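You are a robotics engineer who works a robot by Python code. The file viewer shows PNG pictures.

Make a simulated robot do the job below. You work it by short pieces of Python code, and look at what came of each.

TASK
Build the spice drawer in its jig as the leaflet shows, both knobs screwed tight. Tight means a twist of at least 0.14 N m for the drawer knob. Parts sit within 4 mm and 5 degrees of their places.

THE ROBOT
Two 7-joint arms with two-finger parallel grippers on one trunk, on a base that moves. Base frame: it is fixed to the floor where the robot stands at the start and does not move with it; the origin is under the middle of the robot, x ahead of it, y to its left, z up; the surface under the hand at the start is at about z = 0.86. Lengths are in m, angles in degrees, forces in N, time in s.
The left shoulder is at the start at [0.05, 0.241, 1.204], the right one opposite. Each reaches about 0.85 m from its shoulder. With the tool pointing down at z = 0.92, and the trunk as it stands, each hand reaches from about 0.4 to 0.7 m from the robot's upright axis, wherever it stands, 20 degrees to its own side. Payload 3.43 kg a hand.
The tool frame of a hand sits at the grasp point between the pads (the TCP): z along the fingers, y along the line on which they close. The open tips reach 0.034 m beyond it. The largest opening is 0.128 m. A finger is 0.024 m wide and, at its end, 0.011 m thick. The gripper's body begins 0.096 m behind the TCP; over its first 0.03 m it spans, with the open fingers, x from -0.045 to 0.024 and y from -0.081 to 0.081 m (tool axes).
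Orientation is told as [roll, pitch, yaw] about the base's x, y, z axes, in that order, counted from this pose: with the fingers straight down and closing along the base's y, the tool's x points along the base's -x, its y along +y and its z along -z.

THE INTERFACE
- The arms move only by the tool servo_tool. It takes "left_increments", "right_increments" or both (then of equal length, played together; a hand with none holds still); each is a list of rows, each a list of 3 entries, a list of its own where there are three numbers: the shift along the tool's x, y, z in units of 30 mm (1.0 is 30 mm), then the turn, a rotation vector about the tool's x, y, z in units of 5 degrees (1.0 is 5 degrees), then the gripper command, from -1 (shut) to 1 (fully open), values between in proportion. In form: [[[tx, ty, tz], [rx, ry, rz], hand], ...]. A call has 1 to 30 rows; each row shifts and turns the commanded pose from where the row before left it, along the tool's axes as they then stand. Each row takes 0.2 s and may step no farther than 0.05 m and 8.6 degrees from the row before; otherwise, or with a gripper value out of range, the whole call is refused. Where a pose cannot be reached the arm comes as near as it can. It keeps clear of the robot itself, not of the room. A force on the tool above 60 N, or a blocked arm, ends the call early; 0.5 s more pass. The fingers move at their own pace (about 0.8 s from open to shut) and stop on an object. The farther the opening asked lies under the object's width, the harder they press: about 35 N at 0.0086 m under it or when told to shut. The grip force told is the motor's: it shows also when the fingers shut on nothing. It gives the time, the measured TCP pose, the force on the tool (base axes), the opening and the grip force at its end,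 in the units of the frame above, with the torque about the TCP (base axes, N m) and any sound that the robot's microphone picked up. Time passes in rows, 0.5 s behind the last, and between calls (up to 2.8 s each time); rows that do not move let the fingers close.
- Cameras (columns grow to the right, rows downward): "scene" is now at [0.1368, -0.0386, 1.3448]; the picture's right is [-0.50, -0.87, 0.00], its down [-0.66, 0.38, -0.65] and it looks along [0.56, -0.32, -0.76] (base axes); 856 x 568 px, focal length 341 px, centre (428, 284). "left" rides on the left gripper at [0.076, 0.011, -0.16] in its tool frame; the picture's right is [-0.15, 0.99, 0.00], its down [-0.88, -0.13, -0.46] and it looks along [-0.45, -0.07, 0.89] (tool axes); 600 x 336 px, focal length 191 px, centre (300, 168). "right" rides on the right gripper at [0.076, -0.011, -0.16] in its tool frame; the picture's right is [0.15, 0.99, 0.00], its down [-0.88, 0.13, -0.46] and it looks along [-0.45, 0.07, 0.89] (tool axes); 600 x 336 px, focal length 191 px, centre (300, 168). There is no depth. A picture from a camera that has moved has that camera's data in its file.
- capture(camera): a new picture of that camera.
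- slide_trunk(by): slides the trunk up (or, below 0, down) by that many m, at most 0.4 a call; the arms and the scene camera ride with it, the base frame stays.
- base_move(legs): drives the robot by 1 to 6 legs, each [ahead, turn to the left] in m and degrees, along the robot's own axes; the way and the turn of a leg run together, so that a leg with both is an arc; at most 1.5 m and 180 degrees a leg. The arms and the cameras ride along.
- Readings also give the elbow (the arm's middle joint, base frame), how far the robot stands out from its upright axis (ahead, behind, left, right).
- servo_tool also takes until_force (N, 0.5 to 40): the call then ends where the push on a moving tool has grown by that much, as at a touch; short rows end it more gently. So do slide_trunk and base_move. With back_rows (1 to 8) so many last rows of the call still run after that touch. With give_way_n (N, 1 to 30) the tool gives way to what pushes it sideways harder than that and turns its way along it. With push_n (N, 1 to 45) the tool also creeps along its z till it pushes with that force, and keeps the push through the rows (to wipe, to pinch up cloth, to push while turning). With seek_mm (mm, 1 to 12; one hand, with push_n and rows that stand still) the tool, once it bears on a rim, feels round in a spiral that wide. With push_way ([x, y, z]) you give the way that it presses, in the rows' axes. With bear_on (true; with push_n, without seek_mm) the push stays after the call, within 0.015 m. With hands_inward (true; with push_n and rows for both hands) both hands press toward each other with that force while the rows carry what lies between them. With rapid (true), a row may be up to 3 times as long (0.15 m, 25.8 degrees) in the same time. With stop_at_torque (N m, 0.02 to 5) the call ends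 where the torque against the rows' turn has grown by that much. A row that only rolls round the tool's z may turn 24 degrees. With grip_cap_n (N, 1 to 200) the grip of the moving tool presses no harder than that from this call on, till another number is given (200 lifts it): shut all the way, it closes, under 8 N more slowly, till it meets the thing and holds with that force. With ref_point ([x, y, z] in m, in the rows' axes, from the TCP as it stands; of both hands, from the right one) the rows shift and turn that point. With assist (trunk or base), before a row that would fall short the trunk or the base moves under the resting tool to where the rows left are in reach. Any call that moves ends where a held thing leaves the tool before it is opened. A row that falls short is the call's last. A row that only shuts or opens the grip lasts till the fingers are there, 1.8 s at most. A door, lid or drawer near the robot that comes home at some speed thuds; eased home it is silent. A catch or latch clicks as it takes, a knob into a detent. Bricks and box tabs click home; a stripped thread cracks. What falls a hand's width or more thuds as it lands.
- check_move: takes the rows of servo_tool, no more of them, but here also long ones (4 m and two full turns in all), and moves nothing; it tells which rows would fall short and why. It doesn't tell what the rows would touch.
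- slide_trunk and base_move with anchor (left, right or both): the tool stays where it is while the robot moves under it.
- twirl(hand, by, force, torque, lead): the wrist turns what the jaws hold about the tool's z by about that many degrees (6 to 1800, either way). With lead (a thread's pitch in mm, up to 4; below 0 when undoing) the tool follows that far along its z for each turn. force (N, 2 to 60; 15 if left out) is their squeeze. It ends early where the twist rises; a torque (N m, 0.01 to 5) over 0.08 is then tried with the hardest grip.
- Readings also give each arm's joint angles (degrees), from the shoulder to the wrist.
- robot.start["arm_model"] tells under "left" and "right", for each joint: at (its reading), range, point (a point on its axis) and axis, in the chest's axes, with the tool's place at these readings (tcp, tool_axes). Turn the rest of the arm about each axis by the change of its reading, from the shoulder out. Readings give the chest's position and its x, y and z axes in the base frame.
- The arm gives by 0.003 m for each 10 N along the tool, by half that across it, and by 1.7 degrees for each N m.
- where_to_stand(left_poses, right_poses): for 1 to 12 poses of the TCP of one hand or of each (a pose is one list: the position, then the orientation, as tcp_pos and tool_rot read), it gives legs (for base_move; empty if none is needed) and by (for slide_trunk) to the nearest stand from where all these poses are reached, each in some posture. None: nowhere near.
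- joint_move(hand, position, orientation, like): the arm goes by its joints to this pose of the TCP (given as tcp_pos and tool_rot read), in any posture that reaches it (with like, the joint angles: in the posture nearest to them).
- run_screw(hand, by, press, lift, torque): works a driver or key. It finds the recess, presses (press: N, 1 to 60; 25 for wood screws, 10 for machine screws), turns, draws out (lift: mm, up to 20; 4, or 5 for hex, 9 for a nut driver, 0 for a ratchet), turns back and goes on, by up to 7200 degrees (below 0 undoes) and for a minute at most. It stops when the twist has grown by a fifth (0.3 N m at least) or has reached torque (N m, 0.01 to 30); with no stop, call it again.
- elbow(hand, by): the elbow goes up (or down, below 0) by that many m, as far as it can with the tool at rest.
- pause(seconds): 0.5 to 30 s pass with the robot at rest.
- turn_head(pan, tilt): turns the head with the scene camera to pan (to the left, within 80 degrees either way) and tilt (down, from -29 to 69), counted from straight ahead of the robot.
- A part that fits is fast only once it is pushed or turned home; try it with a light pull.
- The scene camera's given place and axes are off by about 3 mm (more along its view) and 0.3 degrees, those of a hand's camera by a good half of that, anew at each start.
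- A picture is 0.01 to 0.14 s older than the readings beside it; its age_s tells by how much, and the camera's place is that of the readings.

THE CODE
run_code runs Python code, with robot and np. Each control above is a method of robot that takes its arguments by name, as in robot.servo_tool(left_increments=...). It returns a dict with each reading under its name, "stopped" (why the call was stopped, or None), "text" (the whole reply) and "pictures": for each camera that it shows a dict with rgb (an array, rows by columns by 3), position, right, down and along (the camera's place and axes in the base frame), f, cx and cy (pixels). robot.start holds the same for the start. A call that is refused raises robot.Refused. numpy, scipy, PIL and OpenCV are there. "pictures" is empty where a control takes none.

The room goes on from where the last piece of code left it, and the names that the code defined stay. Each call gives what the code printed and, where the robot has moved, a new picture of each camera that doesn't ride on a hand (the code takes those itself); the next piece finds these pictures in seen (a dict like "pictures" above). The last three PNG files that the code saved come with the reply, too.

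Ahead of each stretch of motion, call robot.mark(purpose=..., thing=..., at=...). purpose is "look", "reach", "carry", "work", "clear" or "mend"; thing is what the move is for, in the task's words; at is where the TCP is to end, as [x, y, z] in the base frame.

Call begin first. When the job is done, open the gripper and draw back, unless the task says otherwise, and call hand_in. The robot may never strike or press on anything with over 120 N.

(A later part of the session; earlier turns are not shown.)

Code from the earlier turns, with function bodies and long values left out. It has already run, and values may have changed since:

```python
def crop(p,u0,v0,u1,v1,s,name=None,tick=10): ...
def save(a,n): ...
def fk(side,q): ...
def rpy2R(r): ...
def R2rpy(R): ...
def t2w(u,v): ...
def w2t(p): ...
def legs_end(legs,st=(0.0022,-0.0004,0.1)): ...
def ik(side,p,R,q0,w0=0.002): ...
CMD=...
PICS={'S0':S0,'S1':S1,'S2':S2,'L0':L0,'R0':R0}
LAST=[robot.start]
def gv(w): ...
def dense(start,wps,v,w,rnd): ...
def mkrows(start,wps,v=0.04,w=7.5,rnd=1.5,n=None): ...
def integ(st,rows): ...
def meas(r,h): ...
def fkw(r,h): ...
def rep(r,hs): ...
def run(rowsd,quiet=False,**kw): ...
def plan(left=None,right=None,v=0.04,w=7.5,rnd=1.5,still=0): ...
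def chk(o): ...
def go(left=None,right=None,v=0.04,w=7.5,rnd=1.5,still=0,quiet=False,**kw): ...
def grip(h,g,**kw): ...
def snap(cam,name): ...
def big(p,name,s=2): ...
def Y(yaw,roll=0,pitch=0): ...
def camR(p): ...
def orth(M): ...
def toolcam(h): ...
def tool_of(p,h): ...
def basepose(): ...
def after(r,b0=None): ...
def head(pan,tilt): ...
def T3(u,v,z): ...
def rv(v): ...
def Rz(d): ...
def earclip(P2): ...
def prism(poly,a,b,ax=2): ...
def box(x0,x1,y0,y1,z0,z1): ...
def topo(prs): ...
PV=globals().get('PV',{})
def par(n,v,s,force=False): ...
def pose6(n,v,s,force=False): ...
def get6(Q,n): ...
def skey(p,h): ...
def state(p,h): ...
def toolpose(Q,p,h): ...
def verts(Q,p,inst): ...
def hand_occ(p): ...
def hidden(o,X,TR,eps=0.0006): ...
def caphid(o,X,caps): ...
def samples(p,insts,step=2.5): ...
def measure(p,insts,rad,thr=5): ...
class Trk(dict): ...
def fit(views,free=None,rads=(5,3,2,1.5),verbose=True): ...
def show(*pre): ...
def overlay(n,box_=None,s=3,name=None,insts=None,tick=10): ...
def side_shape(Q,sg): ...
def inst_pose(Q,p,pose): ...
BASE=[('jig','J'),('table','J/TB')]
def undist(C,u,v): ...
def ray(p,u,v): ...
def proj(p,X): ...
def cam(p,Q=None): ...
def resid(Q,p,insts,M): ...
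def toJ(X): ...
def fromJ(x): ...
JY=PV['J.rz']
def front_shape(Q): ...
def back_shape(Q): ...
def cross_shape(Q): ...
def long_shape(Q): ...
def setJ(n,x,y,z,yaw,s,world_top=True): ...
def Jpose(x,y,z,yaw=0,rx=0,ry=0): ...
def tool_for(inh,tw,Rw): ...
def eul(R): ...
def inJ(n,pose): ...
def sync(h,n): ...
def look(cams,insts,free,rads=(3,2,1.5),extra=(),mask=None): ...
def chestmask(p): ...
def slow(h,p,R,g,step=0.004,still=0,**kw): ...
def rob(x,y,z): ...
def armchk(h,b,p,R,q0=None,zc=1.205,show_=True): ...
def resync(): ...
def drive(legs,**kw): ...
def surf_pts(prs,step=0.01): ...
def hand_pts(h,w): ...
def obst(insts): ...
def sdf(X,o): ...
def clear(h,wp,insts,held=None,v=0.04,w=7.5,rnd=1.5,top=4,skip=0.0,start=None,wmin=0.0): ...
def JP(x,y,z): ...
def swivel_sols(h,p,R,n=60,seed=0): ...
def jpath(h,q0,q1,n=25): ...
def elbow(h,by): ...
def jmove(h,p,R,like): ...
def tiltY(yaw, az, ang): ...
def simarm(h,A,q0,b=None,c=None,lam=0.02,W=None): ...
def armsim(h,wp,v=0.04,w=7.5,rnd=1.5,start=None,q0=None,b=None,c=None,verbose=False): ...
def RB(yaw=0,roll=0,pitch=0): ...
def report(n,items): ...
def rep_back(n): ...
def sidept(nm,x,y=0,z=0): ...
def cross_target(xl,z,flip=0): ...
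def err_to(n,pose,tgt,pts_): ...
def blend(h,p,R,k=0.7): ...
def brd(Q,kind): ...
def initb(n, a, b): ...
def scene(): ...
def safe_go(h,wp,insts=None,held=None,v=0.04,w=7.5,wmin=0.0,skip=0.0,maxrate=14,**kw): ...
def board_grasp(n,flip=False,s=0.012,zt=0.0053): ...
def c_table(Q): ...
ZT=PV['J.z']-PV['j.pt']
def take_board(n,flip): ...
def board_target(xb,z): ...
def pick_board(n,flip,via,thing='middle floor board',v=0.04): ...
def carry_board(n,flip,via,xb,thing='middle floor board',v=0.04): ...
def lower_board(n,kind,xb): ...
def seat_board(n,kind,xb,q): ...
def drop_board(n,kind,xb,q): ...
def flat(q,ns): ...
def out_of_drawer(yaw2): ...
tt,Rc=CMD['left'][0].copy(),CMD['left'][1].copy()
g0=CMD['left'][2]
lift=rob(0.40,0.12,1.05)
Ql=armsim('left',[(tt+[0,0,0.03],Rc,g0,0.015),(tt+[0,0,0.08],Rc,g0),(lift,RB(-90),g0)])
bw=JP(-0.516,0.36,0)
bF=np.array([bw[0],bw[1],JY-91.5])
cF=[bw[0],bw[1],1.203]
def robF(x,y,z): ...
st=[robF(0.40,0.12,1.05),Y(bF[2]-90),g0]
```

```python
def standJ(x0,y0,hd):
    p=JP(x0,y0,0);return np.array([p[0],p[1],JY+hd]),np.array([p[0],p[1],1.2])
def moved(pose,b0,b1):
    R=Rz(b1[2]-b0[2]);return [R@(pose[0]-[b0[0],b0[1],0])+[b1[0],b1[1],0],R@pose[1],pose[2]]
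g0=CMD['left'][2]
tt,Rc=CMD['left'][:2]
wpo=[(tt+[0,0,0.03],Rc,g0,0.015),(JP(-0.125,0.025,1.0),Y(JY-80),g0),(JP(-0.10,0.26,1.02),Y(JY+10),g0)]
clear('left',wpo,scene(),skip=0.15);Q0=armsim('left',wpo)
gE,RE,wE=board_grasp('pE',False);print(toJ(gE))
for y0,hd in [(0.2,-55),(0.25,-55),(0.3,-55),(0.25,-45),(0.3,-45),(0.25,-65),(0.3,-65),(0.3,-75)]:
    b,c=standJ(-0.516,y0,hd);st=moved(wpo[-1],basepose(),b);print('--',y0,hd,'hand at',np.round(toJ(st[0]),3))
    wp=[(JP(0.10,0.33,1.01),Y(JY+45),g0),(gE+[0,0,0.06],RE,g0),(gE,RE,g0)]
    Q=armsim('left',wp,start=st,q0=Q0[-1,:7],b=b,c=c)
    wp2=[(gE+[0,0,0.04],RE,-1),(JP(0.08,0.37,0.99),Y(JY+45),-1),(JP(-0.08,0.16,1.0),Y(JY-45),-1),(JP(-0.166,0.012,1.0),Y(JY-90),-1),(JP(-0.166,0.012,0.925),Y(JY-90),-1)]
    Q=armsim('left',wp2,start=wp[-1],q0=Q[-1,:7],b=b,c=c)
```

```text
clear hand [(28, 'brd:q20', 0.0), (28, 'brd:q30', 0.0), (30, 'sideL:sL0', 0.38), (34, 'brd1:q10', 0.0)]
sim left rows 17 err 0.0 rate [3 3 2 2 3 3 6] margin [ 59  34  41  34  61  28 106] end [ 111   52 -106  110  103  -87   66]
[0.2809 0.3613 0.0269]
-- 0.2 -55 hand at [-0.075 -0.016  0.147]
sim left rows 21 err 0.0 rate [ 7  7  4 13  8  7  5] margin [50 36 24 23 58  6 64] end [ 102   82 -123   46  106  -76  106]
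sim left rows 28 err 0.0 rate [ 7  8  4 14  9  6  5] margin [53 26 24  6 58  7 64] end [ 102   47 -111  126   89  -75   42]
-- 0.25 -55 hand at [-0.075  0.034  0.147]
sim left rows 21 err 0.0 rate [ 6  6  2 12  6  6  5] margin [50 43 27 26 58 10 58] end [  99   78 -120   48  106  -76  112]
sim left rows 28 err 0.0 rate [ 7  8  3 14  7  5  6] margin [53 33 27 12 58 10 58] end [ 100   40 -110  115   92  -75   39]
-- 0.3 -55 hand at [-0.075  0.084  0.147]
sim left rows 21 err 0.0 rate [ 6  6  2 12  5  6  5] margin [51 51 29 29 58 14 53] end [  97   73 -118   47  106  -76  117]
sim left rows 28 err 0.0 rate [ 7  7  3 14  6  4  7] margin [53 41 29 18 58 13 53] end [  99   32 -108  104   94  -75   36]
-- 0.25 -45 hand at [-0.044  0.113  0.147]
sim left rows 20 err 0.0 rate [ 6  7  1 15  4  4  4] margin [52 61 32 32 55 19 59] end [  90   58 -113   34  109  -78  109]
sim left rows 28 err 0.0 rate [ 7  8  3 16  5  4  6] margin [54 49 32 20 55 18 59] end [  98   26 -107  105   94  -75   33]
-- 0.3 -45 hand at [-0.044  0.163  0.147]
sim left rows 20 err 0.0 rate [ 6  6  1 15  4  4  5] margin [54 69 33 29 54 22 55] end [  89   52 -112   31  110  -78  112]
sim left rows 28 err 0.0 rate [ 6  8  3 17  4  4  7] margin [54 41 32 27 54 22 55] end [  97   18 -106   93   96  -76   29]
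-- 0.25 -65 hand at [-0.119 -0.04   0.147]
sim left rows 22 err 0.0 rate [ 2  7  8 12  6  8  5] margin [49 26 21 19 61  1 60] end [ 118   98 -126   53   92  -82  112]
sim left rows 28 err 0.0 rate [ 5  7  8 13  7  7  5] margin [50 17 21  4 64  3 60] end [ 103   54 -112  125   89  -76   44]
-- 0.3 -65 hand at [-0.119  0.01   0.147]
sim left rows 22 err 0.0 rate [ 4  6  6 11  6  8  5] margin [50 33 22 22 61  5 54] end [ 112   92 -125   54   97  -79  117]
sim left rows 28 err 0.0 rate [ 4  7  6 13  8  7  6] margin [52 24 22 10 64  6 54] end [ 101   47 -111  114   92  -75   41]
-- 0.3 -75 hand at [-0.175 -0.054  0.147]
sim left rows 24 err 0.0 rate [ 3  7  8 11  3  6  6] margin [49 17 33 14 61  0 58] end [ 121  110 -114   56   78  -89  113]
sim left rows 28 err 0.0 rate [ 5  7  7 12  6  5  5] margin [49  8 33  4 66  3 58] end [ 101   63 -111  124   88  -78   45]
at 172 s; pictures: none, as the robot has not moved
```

```python
def linkclear(h,q,b,c,rad=(0.065,0.055)):
    O=obst(BASE);Rb=Rz(b[2]);P_=fk(h,q)[3]@Rb.T+c
    seg=np.linspace(P_[3],P_[5],30);rr=np.linspace(rad[0],rad[1],30)
    return {k:round(float((sdf(seg,O[k])-rr).min())*1e3) for k in('leaflet','wall')},np.round(toJ(P_[3]),2),np.round(toJ(P_[5]),2)
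def handclear(h,p,R,w):
    O=obst(BASE);X=hand_pts(h,w)@R.T+p
    return {k:round(float(sdf(X,O[k]).min())*1e3) for k in('leaflet','wall')}
for y0,hd in [(0.2,-58),(0.24,-58),(0.28,-58),(0.24,-68)]:
  b,c=standJ(-0.516,y0,hd);print('--',y0,hd)
  for lean,yy in[(0,0.0),(0,0.09),(15,0.09),(30,0.09),(45,0.09),(30,0.0),(45,0.0),(55,0)]:
    R=tiltY(JY+90,JY-90,lean);tip=JP(0.29,yy,ZT+0.0053+0.012*np.sin(np.radians(lean)));p=tip-0.034*R[:,2]
    q,e=armchk('left',b,p,R,q0=[99,78,-120,48,106,-76,112],zc=1.2,show_=False)
    print(lean,yy,np.round(q),'err %.4f'%e,linkclear('left',q,b,c),handclear('left',p,R,0.045))
```

```text
-- 0.2 -58
0 0.0 [  85.   35. -113.    8.  115.  -79.  120.] err 0.0266 ({'leaflet': -35, 'wall': 72}, array([-0.01,  0.15,  0.3 ]), array([0.26, 0.01, 0.26])) {'leaflet': 11, 'wall': 24}
0 0.09 [  86.   45. -113.   14.  115.  -81.  115.] err 0.0003 ({'leaflet': -33, 'wall': 42}, array([0.01, 0.2 , 0.3 ]), array([0.29, 0.09, 0.26])) {'leaflet': 11, 'wall': 24}
15 0.09 [  89.   62. -111.   36.  122.  -70.  116.] err 0.0000 ({'leaflet': -34, 'wall': 42}, array([0.03, 0.29, 0.32]), array([0.29, 0.16, 0.26])) {'leaflet': 11, 'wall': 24}
30 0.09 [  84.   71. -107.   41.  136.  -63.  105.] err 0.0000 ({'leaflet': -9, 'wall': 42}, array([0.02, 0.34, 0.31]), array([0.29, 0.22, 0.23])) {'leaflet': 11, 'wall': 24}
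45 0.09 [  72.   74. -101.   37.  159.  -63.   88.] err 0.0001 ({'leaflet': 43, 'wall': 42}, array([0.02, 0.35, 0.29]), array([0.29, 0.28, 0.19])) {'leaflet': 23, 'wall': 24}
30 0.0 [  81.   56. -101.   28.  133.  -65.  109.] err 0.0001 ({'leaflet': -55, 'wall': 42}, array([0.02, 0.26, 0.29]), array([0.29, 0.13, 0.23])) {'leaflet': 11, 'wall': 24}
45 0.0 [ 72.  62. -93.  31. 150. -60.  95.] err 0.0001 ({'leaflet': -36, 'wall': 42}, array([0.02, 0.3 , 0.28]), array([0.29, 0.19, 0.19])) {'leaflet': 11, 'wall': 24}
55 0 [ 63.  62. -84.  27. 161. -63.  84.] err 0.0001 ({'leaflet': -9, 'wall': 42}, array([0.02, 0.3 , 0.25]), array([0.29, 0.22, 0.16])) {'leaflet': 32, 'wall': 24}
-- 0.24 -58
0 0.0 [  85.   32. -113.    8.  115.  -78.  123.] err 0.0414 ({'leaflet': -35, 'wall': 88}, array([-0.02,  0.17,  0.3 ]), array([0.24, 0.03, 0.27])) {'leaflet': 11, 'wall': 24}
0 0.09 [  84.   39. -112.    8.  115.  -81.  116.] err 0.0104 ({'leaflet': -34, 'wall': 54}, array([0.  , 0.21, 0.3 ]), array([0.28, 0.09, 0.26])) {'leaflet': 11, 'wall': 24}
15 0.09 [  87.   54. -109.   27.  122.  -72.  116.] err 0.0001 ({'leaflet': -35, 'wall': 42}, array([0.02, 0.29, 0.31]), array([0.29, 0.16, 0.26])) {'leaflet': 11, 'wall': 24}
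30 0.09 [  83.   65. -105.   37.  135.  -63.  107.] err 0.0000 ({'leaflet': -8, 'wall': 42}, array([0.02, 0.35, 0.3 ]), array([0.29, 0.22, 0.23])) {'leaflet': 11, 'wall': 24}
45 0.09 [ 72.  69. -97.  36. 155. -61.  92.] err 0.0000 ({'leaflet': 47, 'wall': 42}, array([0.02, 0.37, 0.29]), array([0.29, 0.28, 0.19])) {'leaflet': 23, 'wall': 24}
30 0.0 [ 79.  44. -96.   9. 132. -70. 105.] err 0.0014 ({'leaflet': -60, 'wall': 44}, array([0.01, 0.23, 0.28]), array([0.29, 0.14, 0.23])) {'leaflet': 11, 'wall': 24}
45 0.0 [ 72.  55. -90.  23. 146. -62.  97.] err 0.0001 ({'leaflet': -35, 'wall': 42}, array([0.02, 0.3 , 0.27]), array([0.29, 0.19, 0.19])) {'leaflet': 11, 'wall': 24}
55 0 [ 65.  54. -81.  19. 155. -64.  86.] err 0.0001 ({'leaflet': -8, 'wall': 42}, array([0.01, 0.3 , 0.25]), array([0.29, 0.22, 0.16])) {'leaflet': 32, 'wall': 24}
-- 0.28 -58
0 0.0 [  85.   29. -114.    8.  115.  -76.  126.] err 0.0576 ({'leaflet': -36, 'wall': 104}, array([-0.02,  0.2 ,  0.3 ]), array([0.23, 0.04, 0.27])) {'leaflet': 11, 'wall': 24}
0 0.09 [  85.   36. -113.    8.  115.  -80.  119.] err 0.0232 ({'leaflet': -34, 'wall': 69}, array([-0.01,  0.23,  0.3 ]), array([0.26, 0.1 , 0.26])) {'leaflet': 11, 'wall': 24}
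15 0.09 [  83.   42. -105.    8.  123.  -76.  111.] err 0.0026 ({'leaflet': -40, 'wall': 45}, array([0.01, 0.26, 0.29]), array([0.29, 0.16, 0.26])) {'leaflet': 11, 'wall': 24}
30 0.09 [  82.   58. -102.   30.  134.  -64.  109.] err 0.0001 ({'leaflet': -8, 'wall': 42}, array([0.02, 0.35, 0.3 ]), array([0.29, 0.22, 0.23])) {'leaflet': 11, 'wall': 24}
45 0.09 [ 72.  64. -94.  33. 151. -60.  95.] err 0.0000 ({'leaflet': 49, 'wall': 42}, array([0.02, 0.38, 0.28]), array([0.29, 0.28, 0.19])) {'leaflet': 23, 'wall': 24}
30 0.0 [ 80.  39. -97.   8. 131. -68. 108.] err 0.0122 ({'leaflet': -58, 'wall': 57}, array([0.  , 0.25, 0.28]), array([0.28, 0.14, 0.23])) {'leaflet': 11, 'wall': 24}
45 0.0 [ 73.  44. -86.   8. 142. -65.  95.] err 0.0036 ({'leaflet': -41, 'wall': 46}, array([0.01, 0.28, 0.26]), array([0.29, 0.19, 0.19])) {'leaflet': 11, 'wall': 24}
55 0 [ 67.  46. -78.   8. 151. -65.  87.] err 0.0042 ({'leaflet': -11, 'wall': 47}, array([0.  , 0.29, 0.24]), array([0.28, 0.22, 0.16])) {'leaflet': 32, 'wall': 24}
-- 0.24 -68
0 0.0 [  84.   44. -112.    8.  116.  -80.  120.] err 0.0182 ({'leaflet': -34, 'wall': 63}, array([0.  , 0.15, 0.3 ]), array([0.27, 0.01, 0.26])) {'leaflet': 11, 'wall': 24}
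0 0.09 [  91.   62. -117.   30.  114.  -77.  123.] err 0.0000 ({'leaflet': -28, 'wall': 42}, array([0.03, 0.24, 0.32]), array([0.29, 0.09, 0.26])) {'leaflet': 11, 'wall': 24}
15 0.09 [  94.   75. -116.   44.  120.  -68.  119.] err 0.0000 ({'leaflet': -32, 'wall': 42}, array([0.04, 0.31, 0.32]), array([0.29, 0.16, 0.26])) {'leaflet': 11, 'wall': 24}
30 0.09 [  91.   83. -116.   47.  138.  -60.  107.] err 0.0000 ({'leaflet': -7, 'wall': 42}, array([0.03, 0.35, 0.32]), array([0.29, 0.22, 0.23])) {'leaflet': 11, 'wall': 24}
45 0.09 [ 63.  86. -96.  45. 164. -58.  87.] err 0.0002 ({'leaflet': 45, 'wall': 42}, array([0.03, 0.37, 0.31]), array([0.29, 0.28, 0.19])) {'leaflet': 23, 'wall': 24}
30 0.0 [  84.   70. -107.   37.  136.  -60.  112.] err 0.0000 ({'leaflet': -53, 'wall': 42}, array([0.04, 0.28, 0.31]), array([0.29, 0.13, 0.23])) {'leaflet': 11, 'wall': 24}
45 0.0 [  73.   76. -103.   40.  160.  -55.   94.] err 0.0000 ({'leaflet': -33, 'wall': 42}, array([0.03, 0.31, 0.3 ]), array([0.29, 0.19, 0.19])) {'leaflet': 11, 'wall': 24}
55 0 [ 47.  75. -71.  36. 164. -58.  85.] err 0.0001 ({'leaflet': -2, 'wall': 42}, array([0.03, 0.32, 0.26]), array([0.29, 0.22, 0.16])) {'leaflet': 32, 'wall': 24}
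at 172 s; pictures: none, as the robot has not moved
```

```python
robot.mark(purpose='clear',thing='middle floor board',at=wpo[-1][0].tolist())
r=safe_go('left',wpo,skip=0.15)
robot.mark(purpose='reach',thing='middle floor board',at=gE.tolist())
hd=basepose()[2]-JY;print(hd,toJ(np.r_[basepose()[:2],0]))
r=drive([[0,-91.5-hd],[-0.243,0],[0,33.5]]);print(r['stopped'])
print(toJ(np.r_[basepose()[:2],0]),basepose()[2]-JY,toJ(np.array(r['chest position'])))
ns=look(['scene','left'],scene(),[]);overlay(ns[0],None,2,'a.png');overlay(ns[1],None,2,'b.png')
```

```text
clear hand [(28, 'brd:q20', 0.0), (28, 'brd:q30', 0.0), (30, 'sideL:sL0', 0.38), (34, 'brd1:q10', 0.0)]
sim left rows 17 err 0.0 rate [3 3 2 2 3 3 6] margin [ 59  34  41  34  61  28 106] end [ 111   52 -106  110  103  -87   66]
left t 175.8 p [ 0.5159 -0.1825  1.0203] rot [-0.2, -0.1, 4.1] p-cmd [ 2.2 -1.5  0.3] drot [-0.19 -0.11 -0.06] fk-cmd [-0.8  3.   0.3] 
   F [0.0, -0.6, 0.2] T [-0.04, -0.03, 0.0] w 0.0426 0.0 q [110.5, 52.7, -104.9, 110.2, 102.1, -87.1, 65.8]
   NOTE None ["left joints allow a turn about the tool's z of: [240.0, -110.0]"]
0.34462702627785724 [-0.5291  0.0201 -0.8728]
base [  0.0942  -0.1342 -76.4   ] T [-0.1985 -0.377 ] -70.4 stands [0.476, 0.28, 0.542, 0.593] chest [0.0981, -0.1312, 1.1991]
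left t 186.7 p [ 0.4305 -0.4922  1.0209] rot [0.0, 0.0, -66.5] p-cmd [ 0.  -0.5  0.6] drot [0. 0. 0.] fk-cmd [-0.   0.5 -0.6] 
   F [0.6, 1.0, -0.9] T [0.02, -0.04, 0.0] w 0.0426 0.0 q [110.4, 52.5, -104.8, 110.1, 102.1, -87.3, 65.7]
right t 186.7 p [-0.1359 -0.5599  1.1103] rot [0.0, 0.3, -16.2] p-cmd [ 0.2 -0.2  0.2] drot [0. 0. 0.] fk-cmd [-0.2  0.2 -0.2] 
   F [-0.2, 0.2, -0.2] T [-0.03, 0.01, -0.03] w 0.0604 0.1 q [95.1, 69.5, -66.5, 116.5, 105.1, -114.5, -9.6]
   NOTE stopped in leg 3: the robot was blocked (the scanner: something stands in the base's way); the commanded pose is now the measured one ['stops so far: 1', "stopped in leg 3: the robot was blocked (the scanner: something stands in the base's way); the commanded pose is now the measured one"]
stopped in leg 3: the robot was blocked (the scanner: something stands in the base's way); the commanded pose is now the measured one
[-0.5221  0.2639 -0.8728] -70.55537297372214 [-0.5185  0.2673  0.3263]
fit: S51:1877/0.19 L51:588/0.21
at 187 s; pictures: scene, a.png, b.png
```

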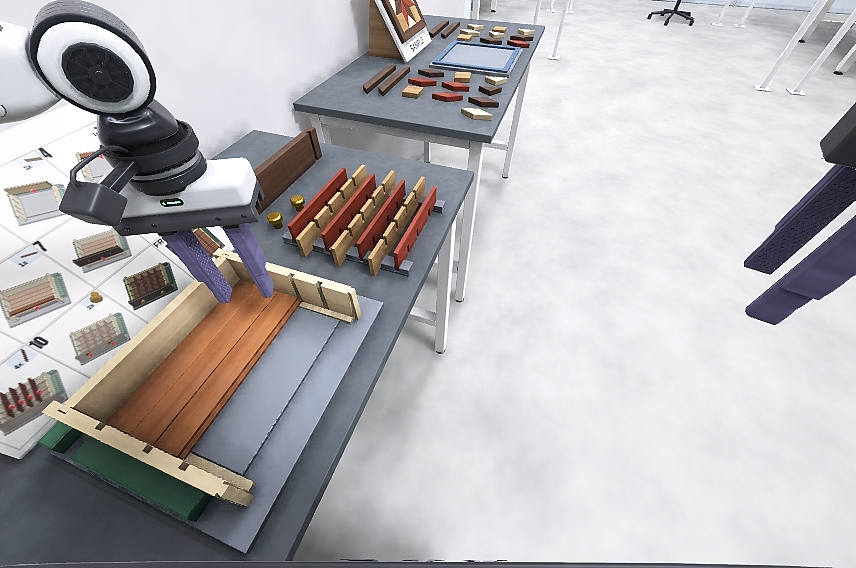

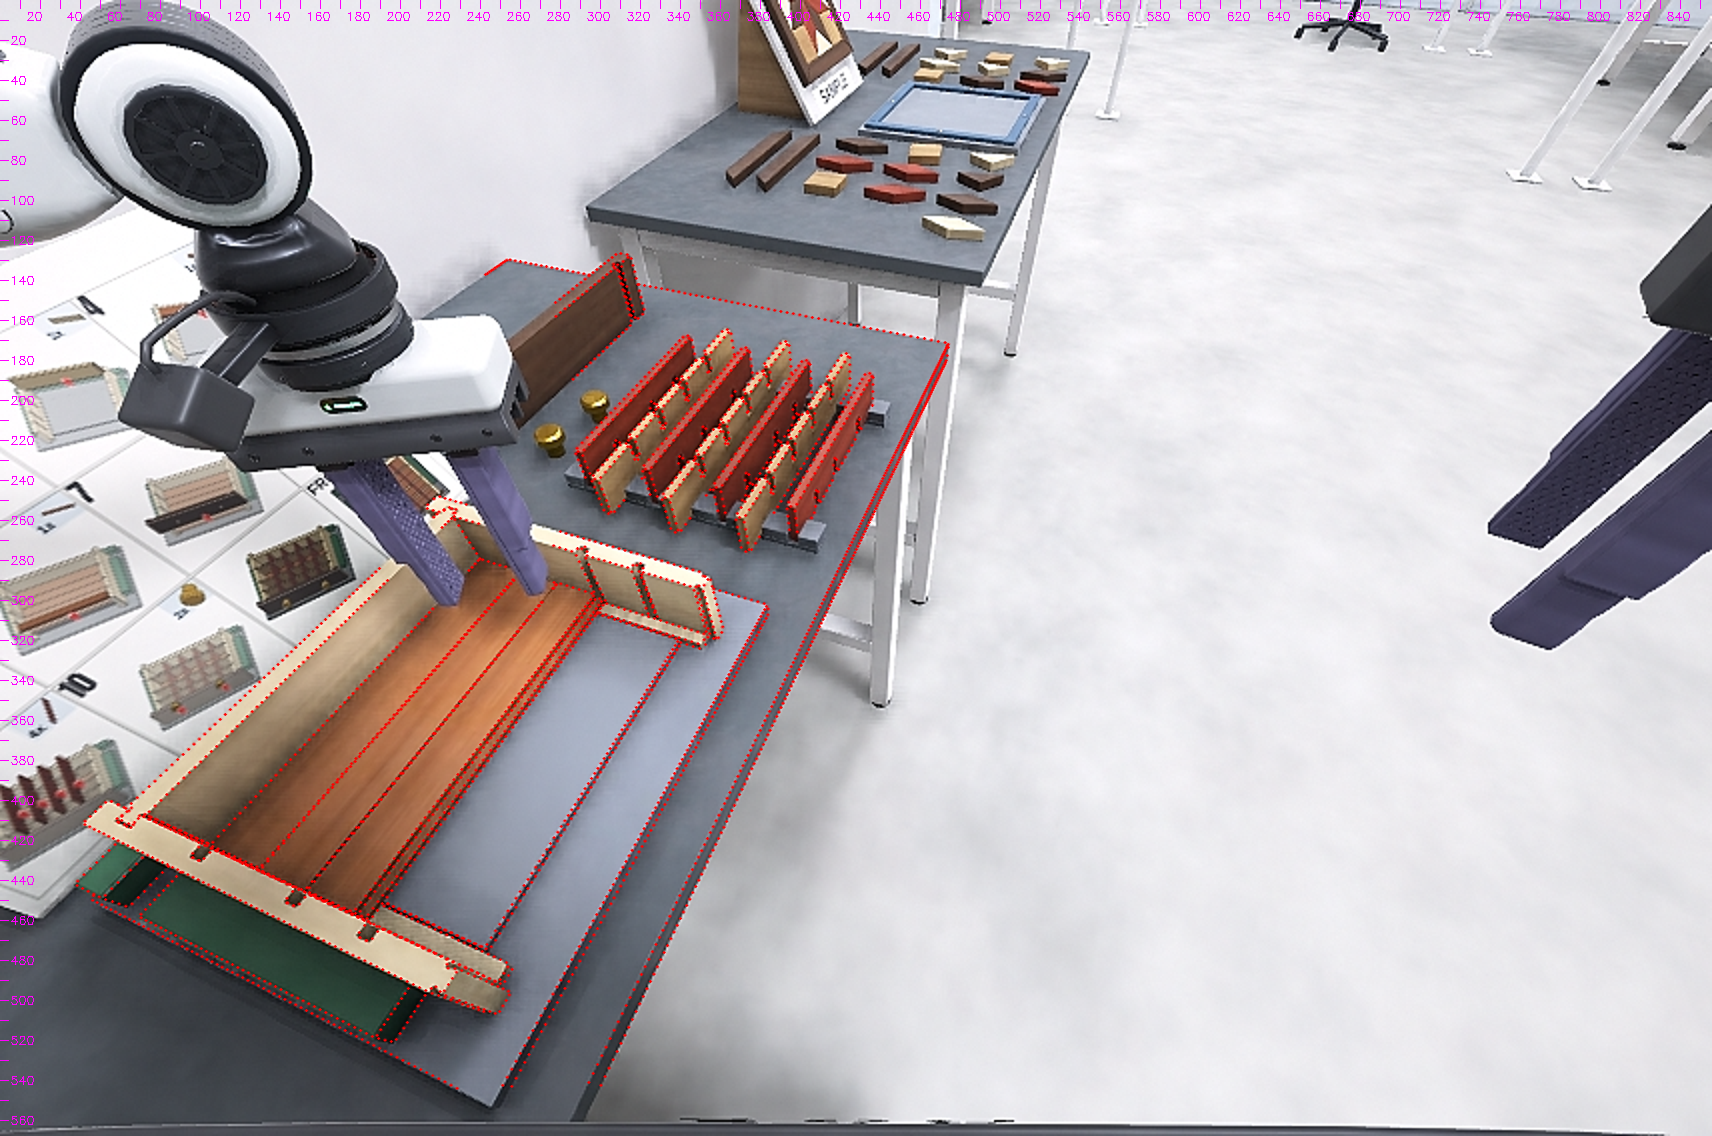

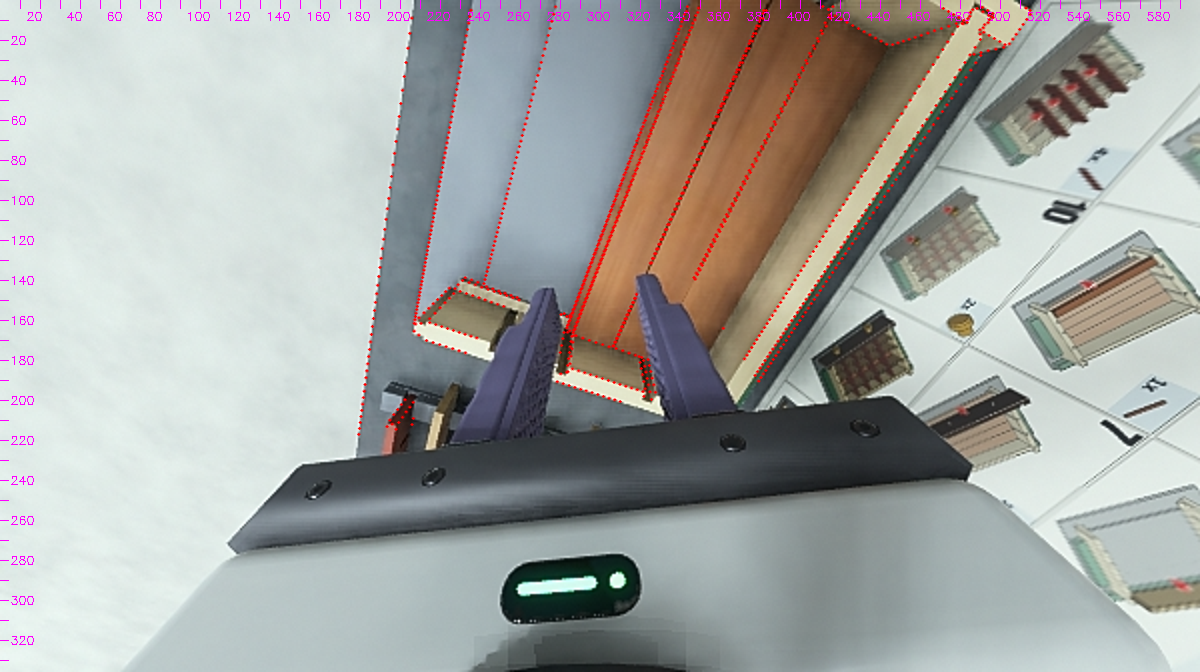

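```python
sync('left',ns[1])
b=basepose();c=np.array(LAST[0]['chest position']);print(np.round(toJ(CMD['left'][0]),3))
gE,RE,wE=board_grasp('pE',False)
viaE=[(JP(-0.01,0.10,1.0),Y(JY-15),g0),(JP(0.09,0.33,0.99),Y(JY+55),g0)]
wp=viaE+[(gE+[0,0,0.06],RE,g0),(gE,RE,g0)]
clear('left',wp,scene());Q=armsim('left',wp,verbose=True)
wp2=[(gE+[0,0,0.04],RE,-1),(JP(0.12,0.40,0.985),Y(JY+60),-1),(JP(-0.02,0.30,0.995),Y(JY+5),-1),(JP(-0.08,0.06,1.0),Y(JY-65),-1),(JP(-0.166,0.012,1.0),Y(JY-90),-1),(JP(-0.166,0.012,0.925),Y(JY-90),-1)]
Q=armsim('left',wp2,start=wp[-1],q0=Q[-1,:7],verbose=True)
for lean,yy in[(38,0.09),(42,0.09),(45,0.09)]:
    R=tiltY(JY+90,JY-90,lean);tip=JP(0.29,yy,ZT+0.0053+0.012*np.sin(np.radians(lean)));p=tip-0.034*R[:,2]
    q,e=armchk('left',b,p,R,q0=[115,100,-120,55,90,-85,115],zc=1.2,show_=False)
    print(lean,yy,np.round(q),'err %.4f'%e,linkclear('left',q,b,c),handclear('left',p,R,0.045))
```

```text
sync left true-cmd [-0.38 -0.26  0.08] [0.04 0.03 0.05]
[-0.152 -0.058  0.148]
clear hand [(-3, 'brd:pE0', 0.99), (6, 'table:TB0', 0.99), (21, 'sideL:sL0', 0.38), (22, 'back:bk0', 0.34)]
sim left rows 23 err 0.0 rate [ 1  7  9 14  4  7  5] margin [50 18 29 20 62  4 60] end [ 120  105 -118   54   83  -86  111]
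    [-0.152 -0.058  0.148] [ 110.   52. -105.  110.  102.  -87.   66.    0.]
    [-0.122 -0.025  0.143] [ 112.   61. -106.  115.  101.  -88.   72.    0.]
    [-0.076  0.026  0.137] [ 114.   74. -108.  120.   98.  -91.   79.    0.]
    [-0.029  0.078  0.13 ] [ 115.   87. -108.  122.   95.  -96.   84.    0.]
    [0.003 0.129 0.126] [ 116.   99. -107.  123.   92. -100.   89.    0.]
    [0.024 0.178 0.124] [ 117.  109. -104.  124.   89. -104.   95.    0.]
    [0.045 0.227 0.122] [ 117.  118. -100.  122.   87. -108.  100.    0.]
    [0.067 0.277 0.12 ] [ 116.  125.  -97.  119.   84. -110.  104.    0.]
    [0.092 0.324 0.117] [ 116.  129.  -94.  114.   81. -111.  107.    0.]
    [0.162 0.342 0.106] [ 116.  123.  -96.   96.   77. -107.  110.    0.]
    [0.24  0.354 0.093] [ 117.  113. -100.   72.   75. -101.  112.    0.]
    [0.281 0.361 0.05 ] [ 119.  106. -113.   55.   81.  -90.  111.    0.]
sim left rows 29 err 0.0 rate [ 5  8  9 13  6  6  5] margin [50  9 29  5 66  3 61] end [ 101   61 -110  127   88  -78   45]
    [0.281 0.361 0.027] [ 120.  105. -118.   54.   83.  -86.  111.    0.]
    [0.268 0.364 0.067] [ 118.  109. -107.   61.   77.  -95.  111.    0.]
    [0.197 0.382 0.091] [ 115.  123.  -96.   85.   75. -103.  106.    0.]
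    [0.125 0.396 0.11 ] [ 112.  134.  -90.  103.   78. -109.   98.    0.]
    [0.083 0.373 0.115] [ 112.  137.  -89.  114.   81. -111.   91.    0.]
    [0.044 0.346 0.118] [ 112.  138.  -90.  124.   84. -112.   85.    0.]
    [0.006 0.319 0.12 ] [ 113.  138.  -90.  132.   88. -112.   80.    0.]
    [-0.024  0.284  0.123] [ 113.  133.  -92.  139.   91. -112.   77.    0.]
    [-0.037  0.232  0.124] [ 114.  122.  -97.  139.   92. -108.   75.    0.]
    [-0.05   0.181  0.125] [ 114.  109. -101.  138.   94. -104.   71.    0.]
    [-0.063  0.13   0.126] [ 114.   97. -104.  134.   95.  -99.   64.    0.]
    [-0.075  0.078  0.127] [ 112.   85. -106.  129.   96.  -94.   55.    0.]
    [-0.113  0.041  0.127] [ 111.   74. -106.  127.   97.  -90.   49.    0.]
    [-0.16   0.015  0.12 ] [ 109.   63. -105.  127.   98.  -86.   44.    0.]
    [-0.166  0.012  0.058] [ 101.   61. -110.  127.   89.  -79.   45.    0.]
38 0.09 [  89.   85. -121.   44.  155.  -58.   95.] err 0.0001 ({'leaflet': 25, 'wall': 39}, array([0.03, 0.36, 0.32]), array([0.29, 0.26, 0.21])) {'leaflet': 22, 'wall': 24}
42 0.09 [  85.   85. -120.   43.  164.  -58.   90.] err 0.0001 ({'leaflet': 39, 'wall': 39}, array([0.03, 0.36, 0.31]), array([0.29, 0.27, 0.2 ])) {'leaflet': 23, 'wall': 24}
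45 0.09 [ 53.  86. -86.  42. 164. -59.  87.] err 0.0003 ({'leaflet': 49, 'wall': 38}, array([0.03, 0.37, 0.3 ]), array([0.29, 0.28, 0.19])) {'leaflet': 23, 'wall': 24}
at 187 s; pictures: none, as the robot has not moved
```

```python
viaE=[(JP(-0.02,0.13,1.002),Y(JY-5),g0),(JP(0.05,0.24,0.985),Y(JY+35),g0),(JP(0.16,0.335,0.965),Y(JY+72),g0)]
wp=viaE+[(gE+[0,0,0.06],RE,g0),(gE+[0,0,0.02],RE,gv(wE+0.008),0.018)]
robot.mark(purpose='reach',thing='middle floor board',at=gE.tolist())
r=safe_go('left',wp,v=0.036)
ns=look(['left'],scene(),['pE']);sync('left',ns[0]);show('pE');overlay(ns[0],None,2,'a.png');overlay(ns[0],(200,0,400,220),5,'b.png')
```

```text
clear hand [(15, 'brd:pE0', 0.99), (19, 'sideL:sL0', 0.42), (21, 'back:bk0', 0.38), (25, 'table:TB0', 0.99)]
sim left rows 25 err 0.0 rate [ 1  6  4 13  2  3  6] margin [51 23 34 17 62  8 57] end [ 119  106 -113   55   81  -90  111]
left t 192.3 p [ 0.9037 -0.1201  0.9194] rot [0.0, 0.0, 84.4] p-cmd [ 0.7 -1.2 -0.3] drot [0.   0.   0.06] fk-cmd [ 1.5  1.2 -0.4] 
   F [0.7, 0.3, 0.7] T [-0.03, 0.01, -0.03] w 0.0444 0.1 q [100.0, 103.7, -104.7, 54.0, 91.0, -84.6, 111.4]
   NOTE None ["left joints allow a turn about the tool's z of: [280.0, -60.0]", 'stops so far: 1']
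fit: L52:231/0.15
sync left true-cmd [-0.1  -0.84 -0.57] [-0.06  0.07  0.05]
pE .x=884.1(0.2) .y=-107.1(0.5) .z=0.0(0.0) .rx=0.00(0.00) .ry=0.00(0.00) .rz=-185.66(0.10)
at 192 s; pictures: scene, a.png, b.png
```

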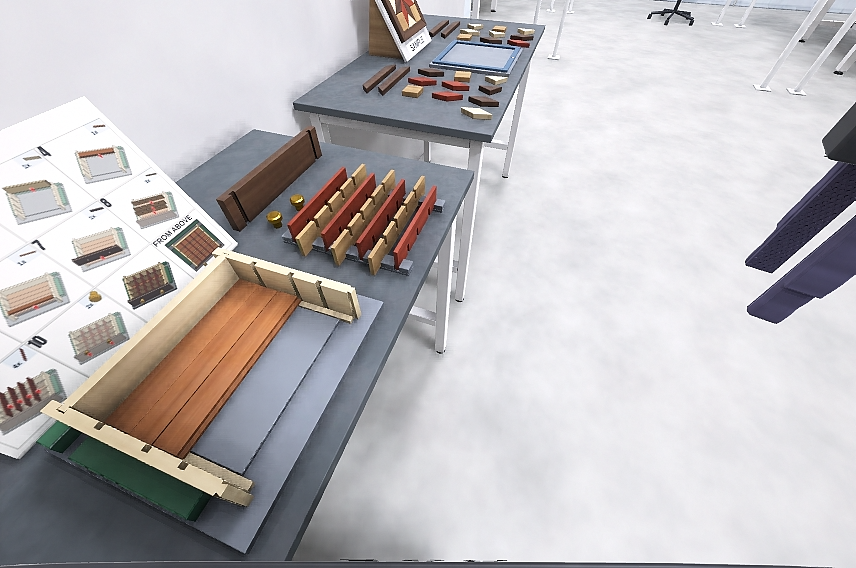

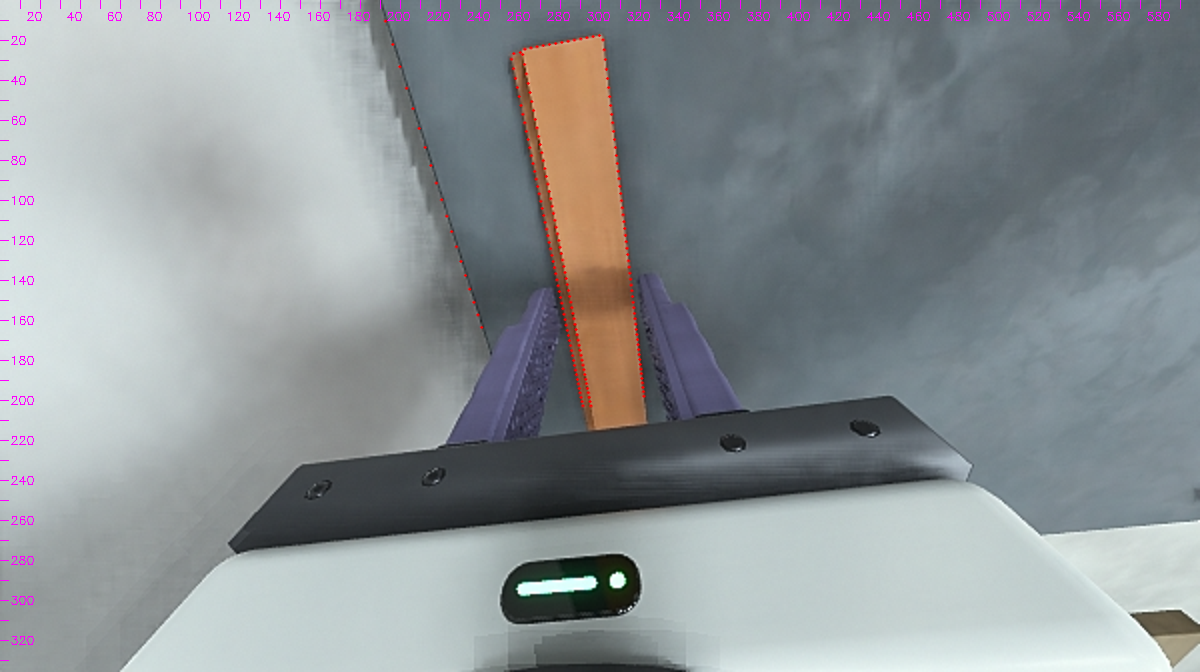

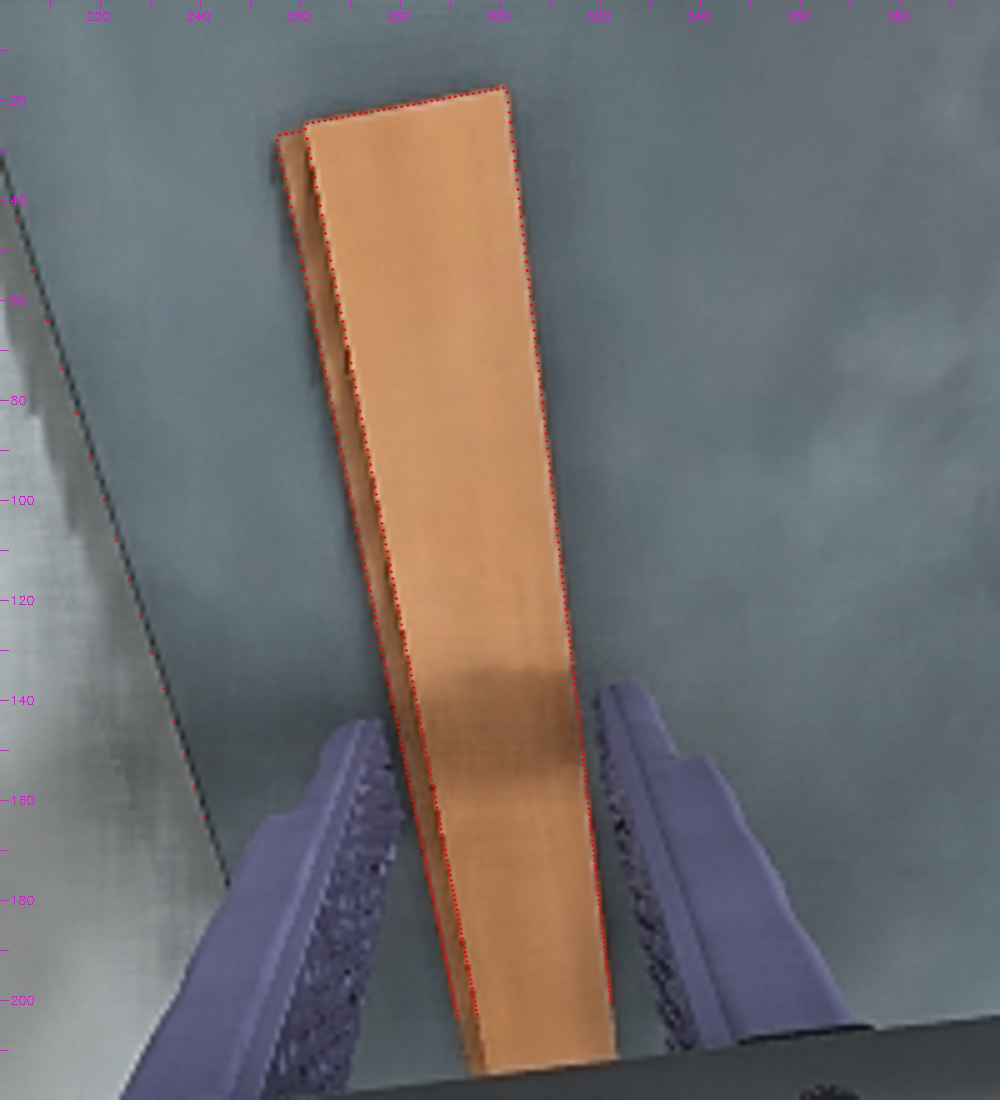

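```python
def pick_down(n,flip):
    g,Rg,w=board_grasp(n,flip);print('hover err',(CMD['left'][0]-g)*1e3)
    p1,R1=blend('left',g+[0,0,0.008],Rg,0.85)
    rows=mkrows(CMD['left'],[(p1,R1,gv(w+0.005),0.004),(p1-[0,0,0.011],R1,gv(w+0.005),0.002)],rnd=0)
    r=run({'left':rows},until_force=2,quiet=True)
    ns=look(['left'],scene(),[n],rads=(2,1.5));sync('left',ns[0]);g,Rg,w=board_grasp(n,flip);print('tip height',(CMD['left'][0][2]-0.034-ZT)*1e3,(CMD['left'][0]-g)*1e3)
    return ns
ns=pick_down('pE',False);overlay(ns[0],(200,0,400,220),5,'b.png')
```

```text
hover err [ 1.7589  1.0368 19.4313]
left t 194.8 p [ 0.9007 -0.1197  0.8982] rot [0.0, 0.0, 84.4] p-cmd [-0.7  0.9  1.5] drot [ 0.01 -0.01  0.06] fk-cmd [0.7 1.1 2. ] 
   F [0.1, -0.1, 0.8] T [0.04, -0.05, 0.02] w 0.0416 0.2 q [99.6, 103.4, -109.3, 54.2, 94.1, -80.6, 111.6]
   NOTE stopped in row 9 (left hand): the force on the tool changed by as much as was asked; the commanded pose now lies on the row's line, as far along as the tool got ["left joints allow a turn about the tool's z of: [280.0, -60.0]", 'stops so far: 1', "stopped in row 9 (left hand): the force on the tool changed by as much as was asked; the commanded pose now lies on the row's line, as far along as the tool got"]
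fit: L53:218/0.12
sync left true-cmd [0.15 0.05 0.32] [-0.03 -0.04 -0.03]
tip height 4.1457135430938985 [-0.2153  0.521  -1.1543]
at 195 s; pictures: scene, b.png
```

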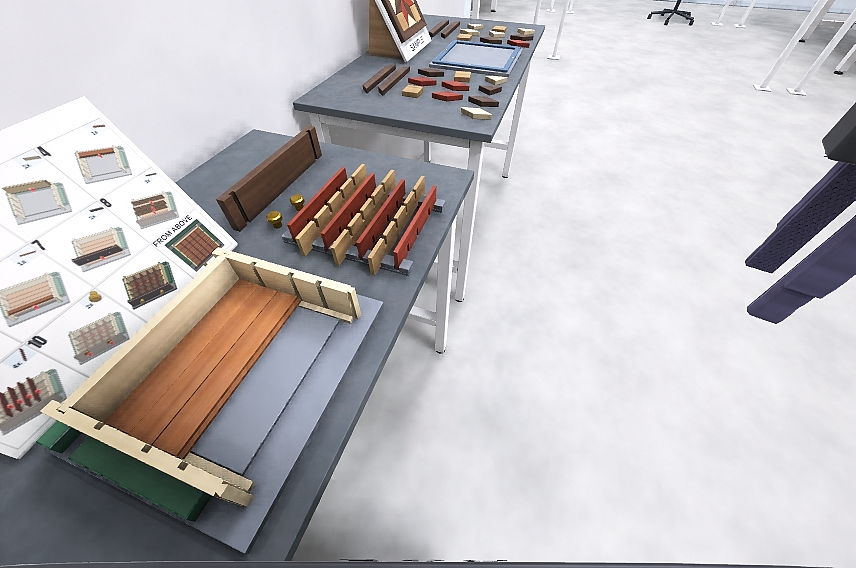

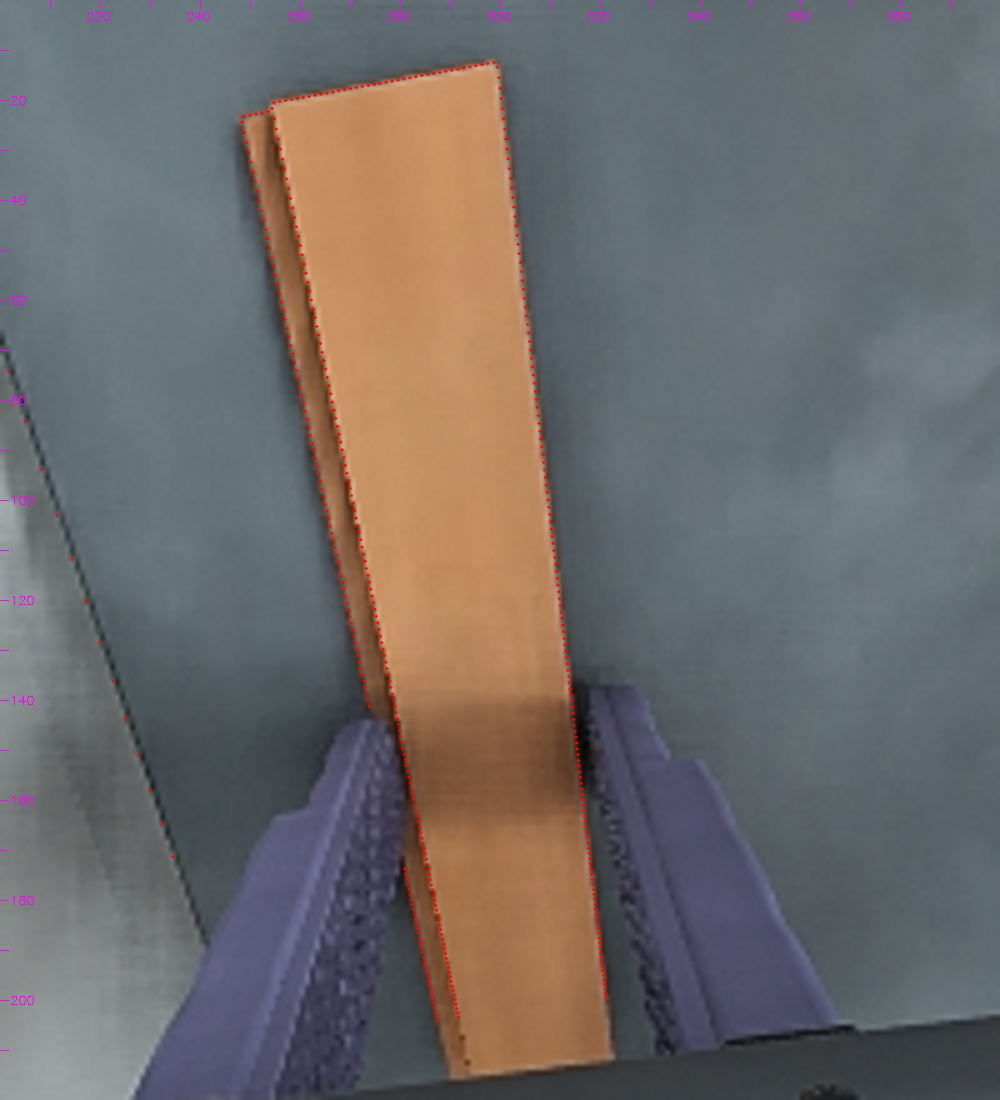

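```python
xb=PV['q3.x']-0.0364-0.0006
via=[(JP(0.14,0.39,0.965),Y(JY+62),-1),(JP(0.01,0.30,0.99),Y(JY+8),-1),(JP(-0.07,0.07,1.0),Y(JY-62),-1)]
kind=carry_board('pE',False,via,xb,v=0.036)
ns=look(['left','scene'],scene()+[(kind,'left/pEh')],['pEh'],rads=(4,3,2,1.5));show('pEh')
e=err_to(ns[0],'left/pEh',board_target(xb,0.0697),[[0,0.129,0],[0,-0.129,0]])
overlay(ns[0],(200,0,400,220),5,'a.png');overlay(ns[1],(100,220,400,540),4,'b.png')
```

```text
width 0.0355 expected 0.0364 34.8 [0.6, 0.4, 0.7]
in hand [ 11.5411  17.9672 -38.1284]
clear hand [(19, 'sideL:sL0', 0.59), (21, 'back:bk0', 0.66), (44, 'table:TB0', 0.0), (44, 'wall', 0.0)]
clear part [(-3, 'leaflet', 0.53), (5, 'sideL:sL0', 0.99), (5, 'sideR:sR0', 0.99), (14, 'back:bk0', 0.6)]
sim left rows 30 err 0.0 rate [ 1  7  5 12  3  4  4] margin [70 12 38  9 67 16 60] end [ 94  63 -89 127  94 -92  45]
left t 201.8 p [ 0.4204 -0.4208  0.987 ] rot [0.0, -0.1, -95.9] p-cmd [-1.6  0.4  0.5] drot [-0.1   0.01 -0.07] fk-cmd [-1.5  0.5  0.2] 
   F [0.0, -0.7, -0.3] T [0.01, -0.01, 0.0] w 0.0355 34.5 q [90.9, 63.1, -86.2, 127.3, 93.0, -93.2, 44.8]
   NOTE None ["left joints allow a turn about the tool's z of: [210.0, -120.0]", 'stops so far: 1']
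fit: L54:665/0.23 S54:1968/0.22
pEh .x=11.4(0.1) .y=18.5(0.1) .z=-38.7(0.3) .rx=0.03(0.12) .ry=-0.20(0.44) .rz=90.15(0.07)
err mm [[-0.71, 0.82, 6.01], [-0.4, 0.82, 6.61]] rot [-0.13 -0.18  0.07]
at 202 s; pictures: scene, a.png, b.png
```

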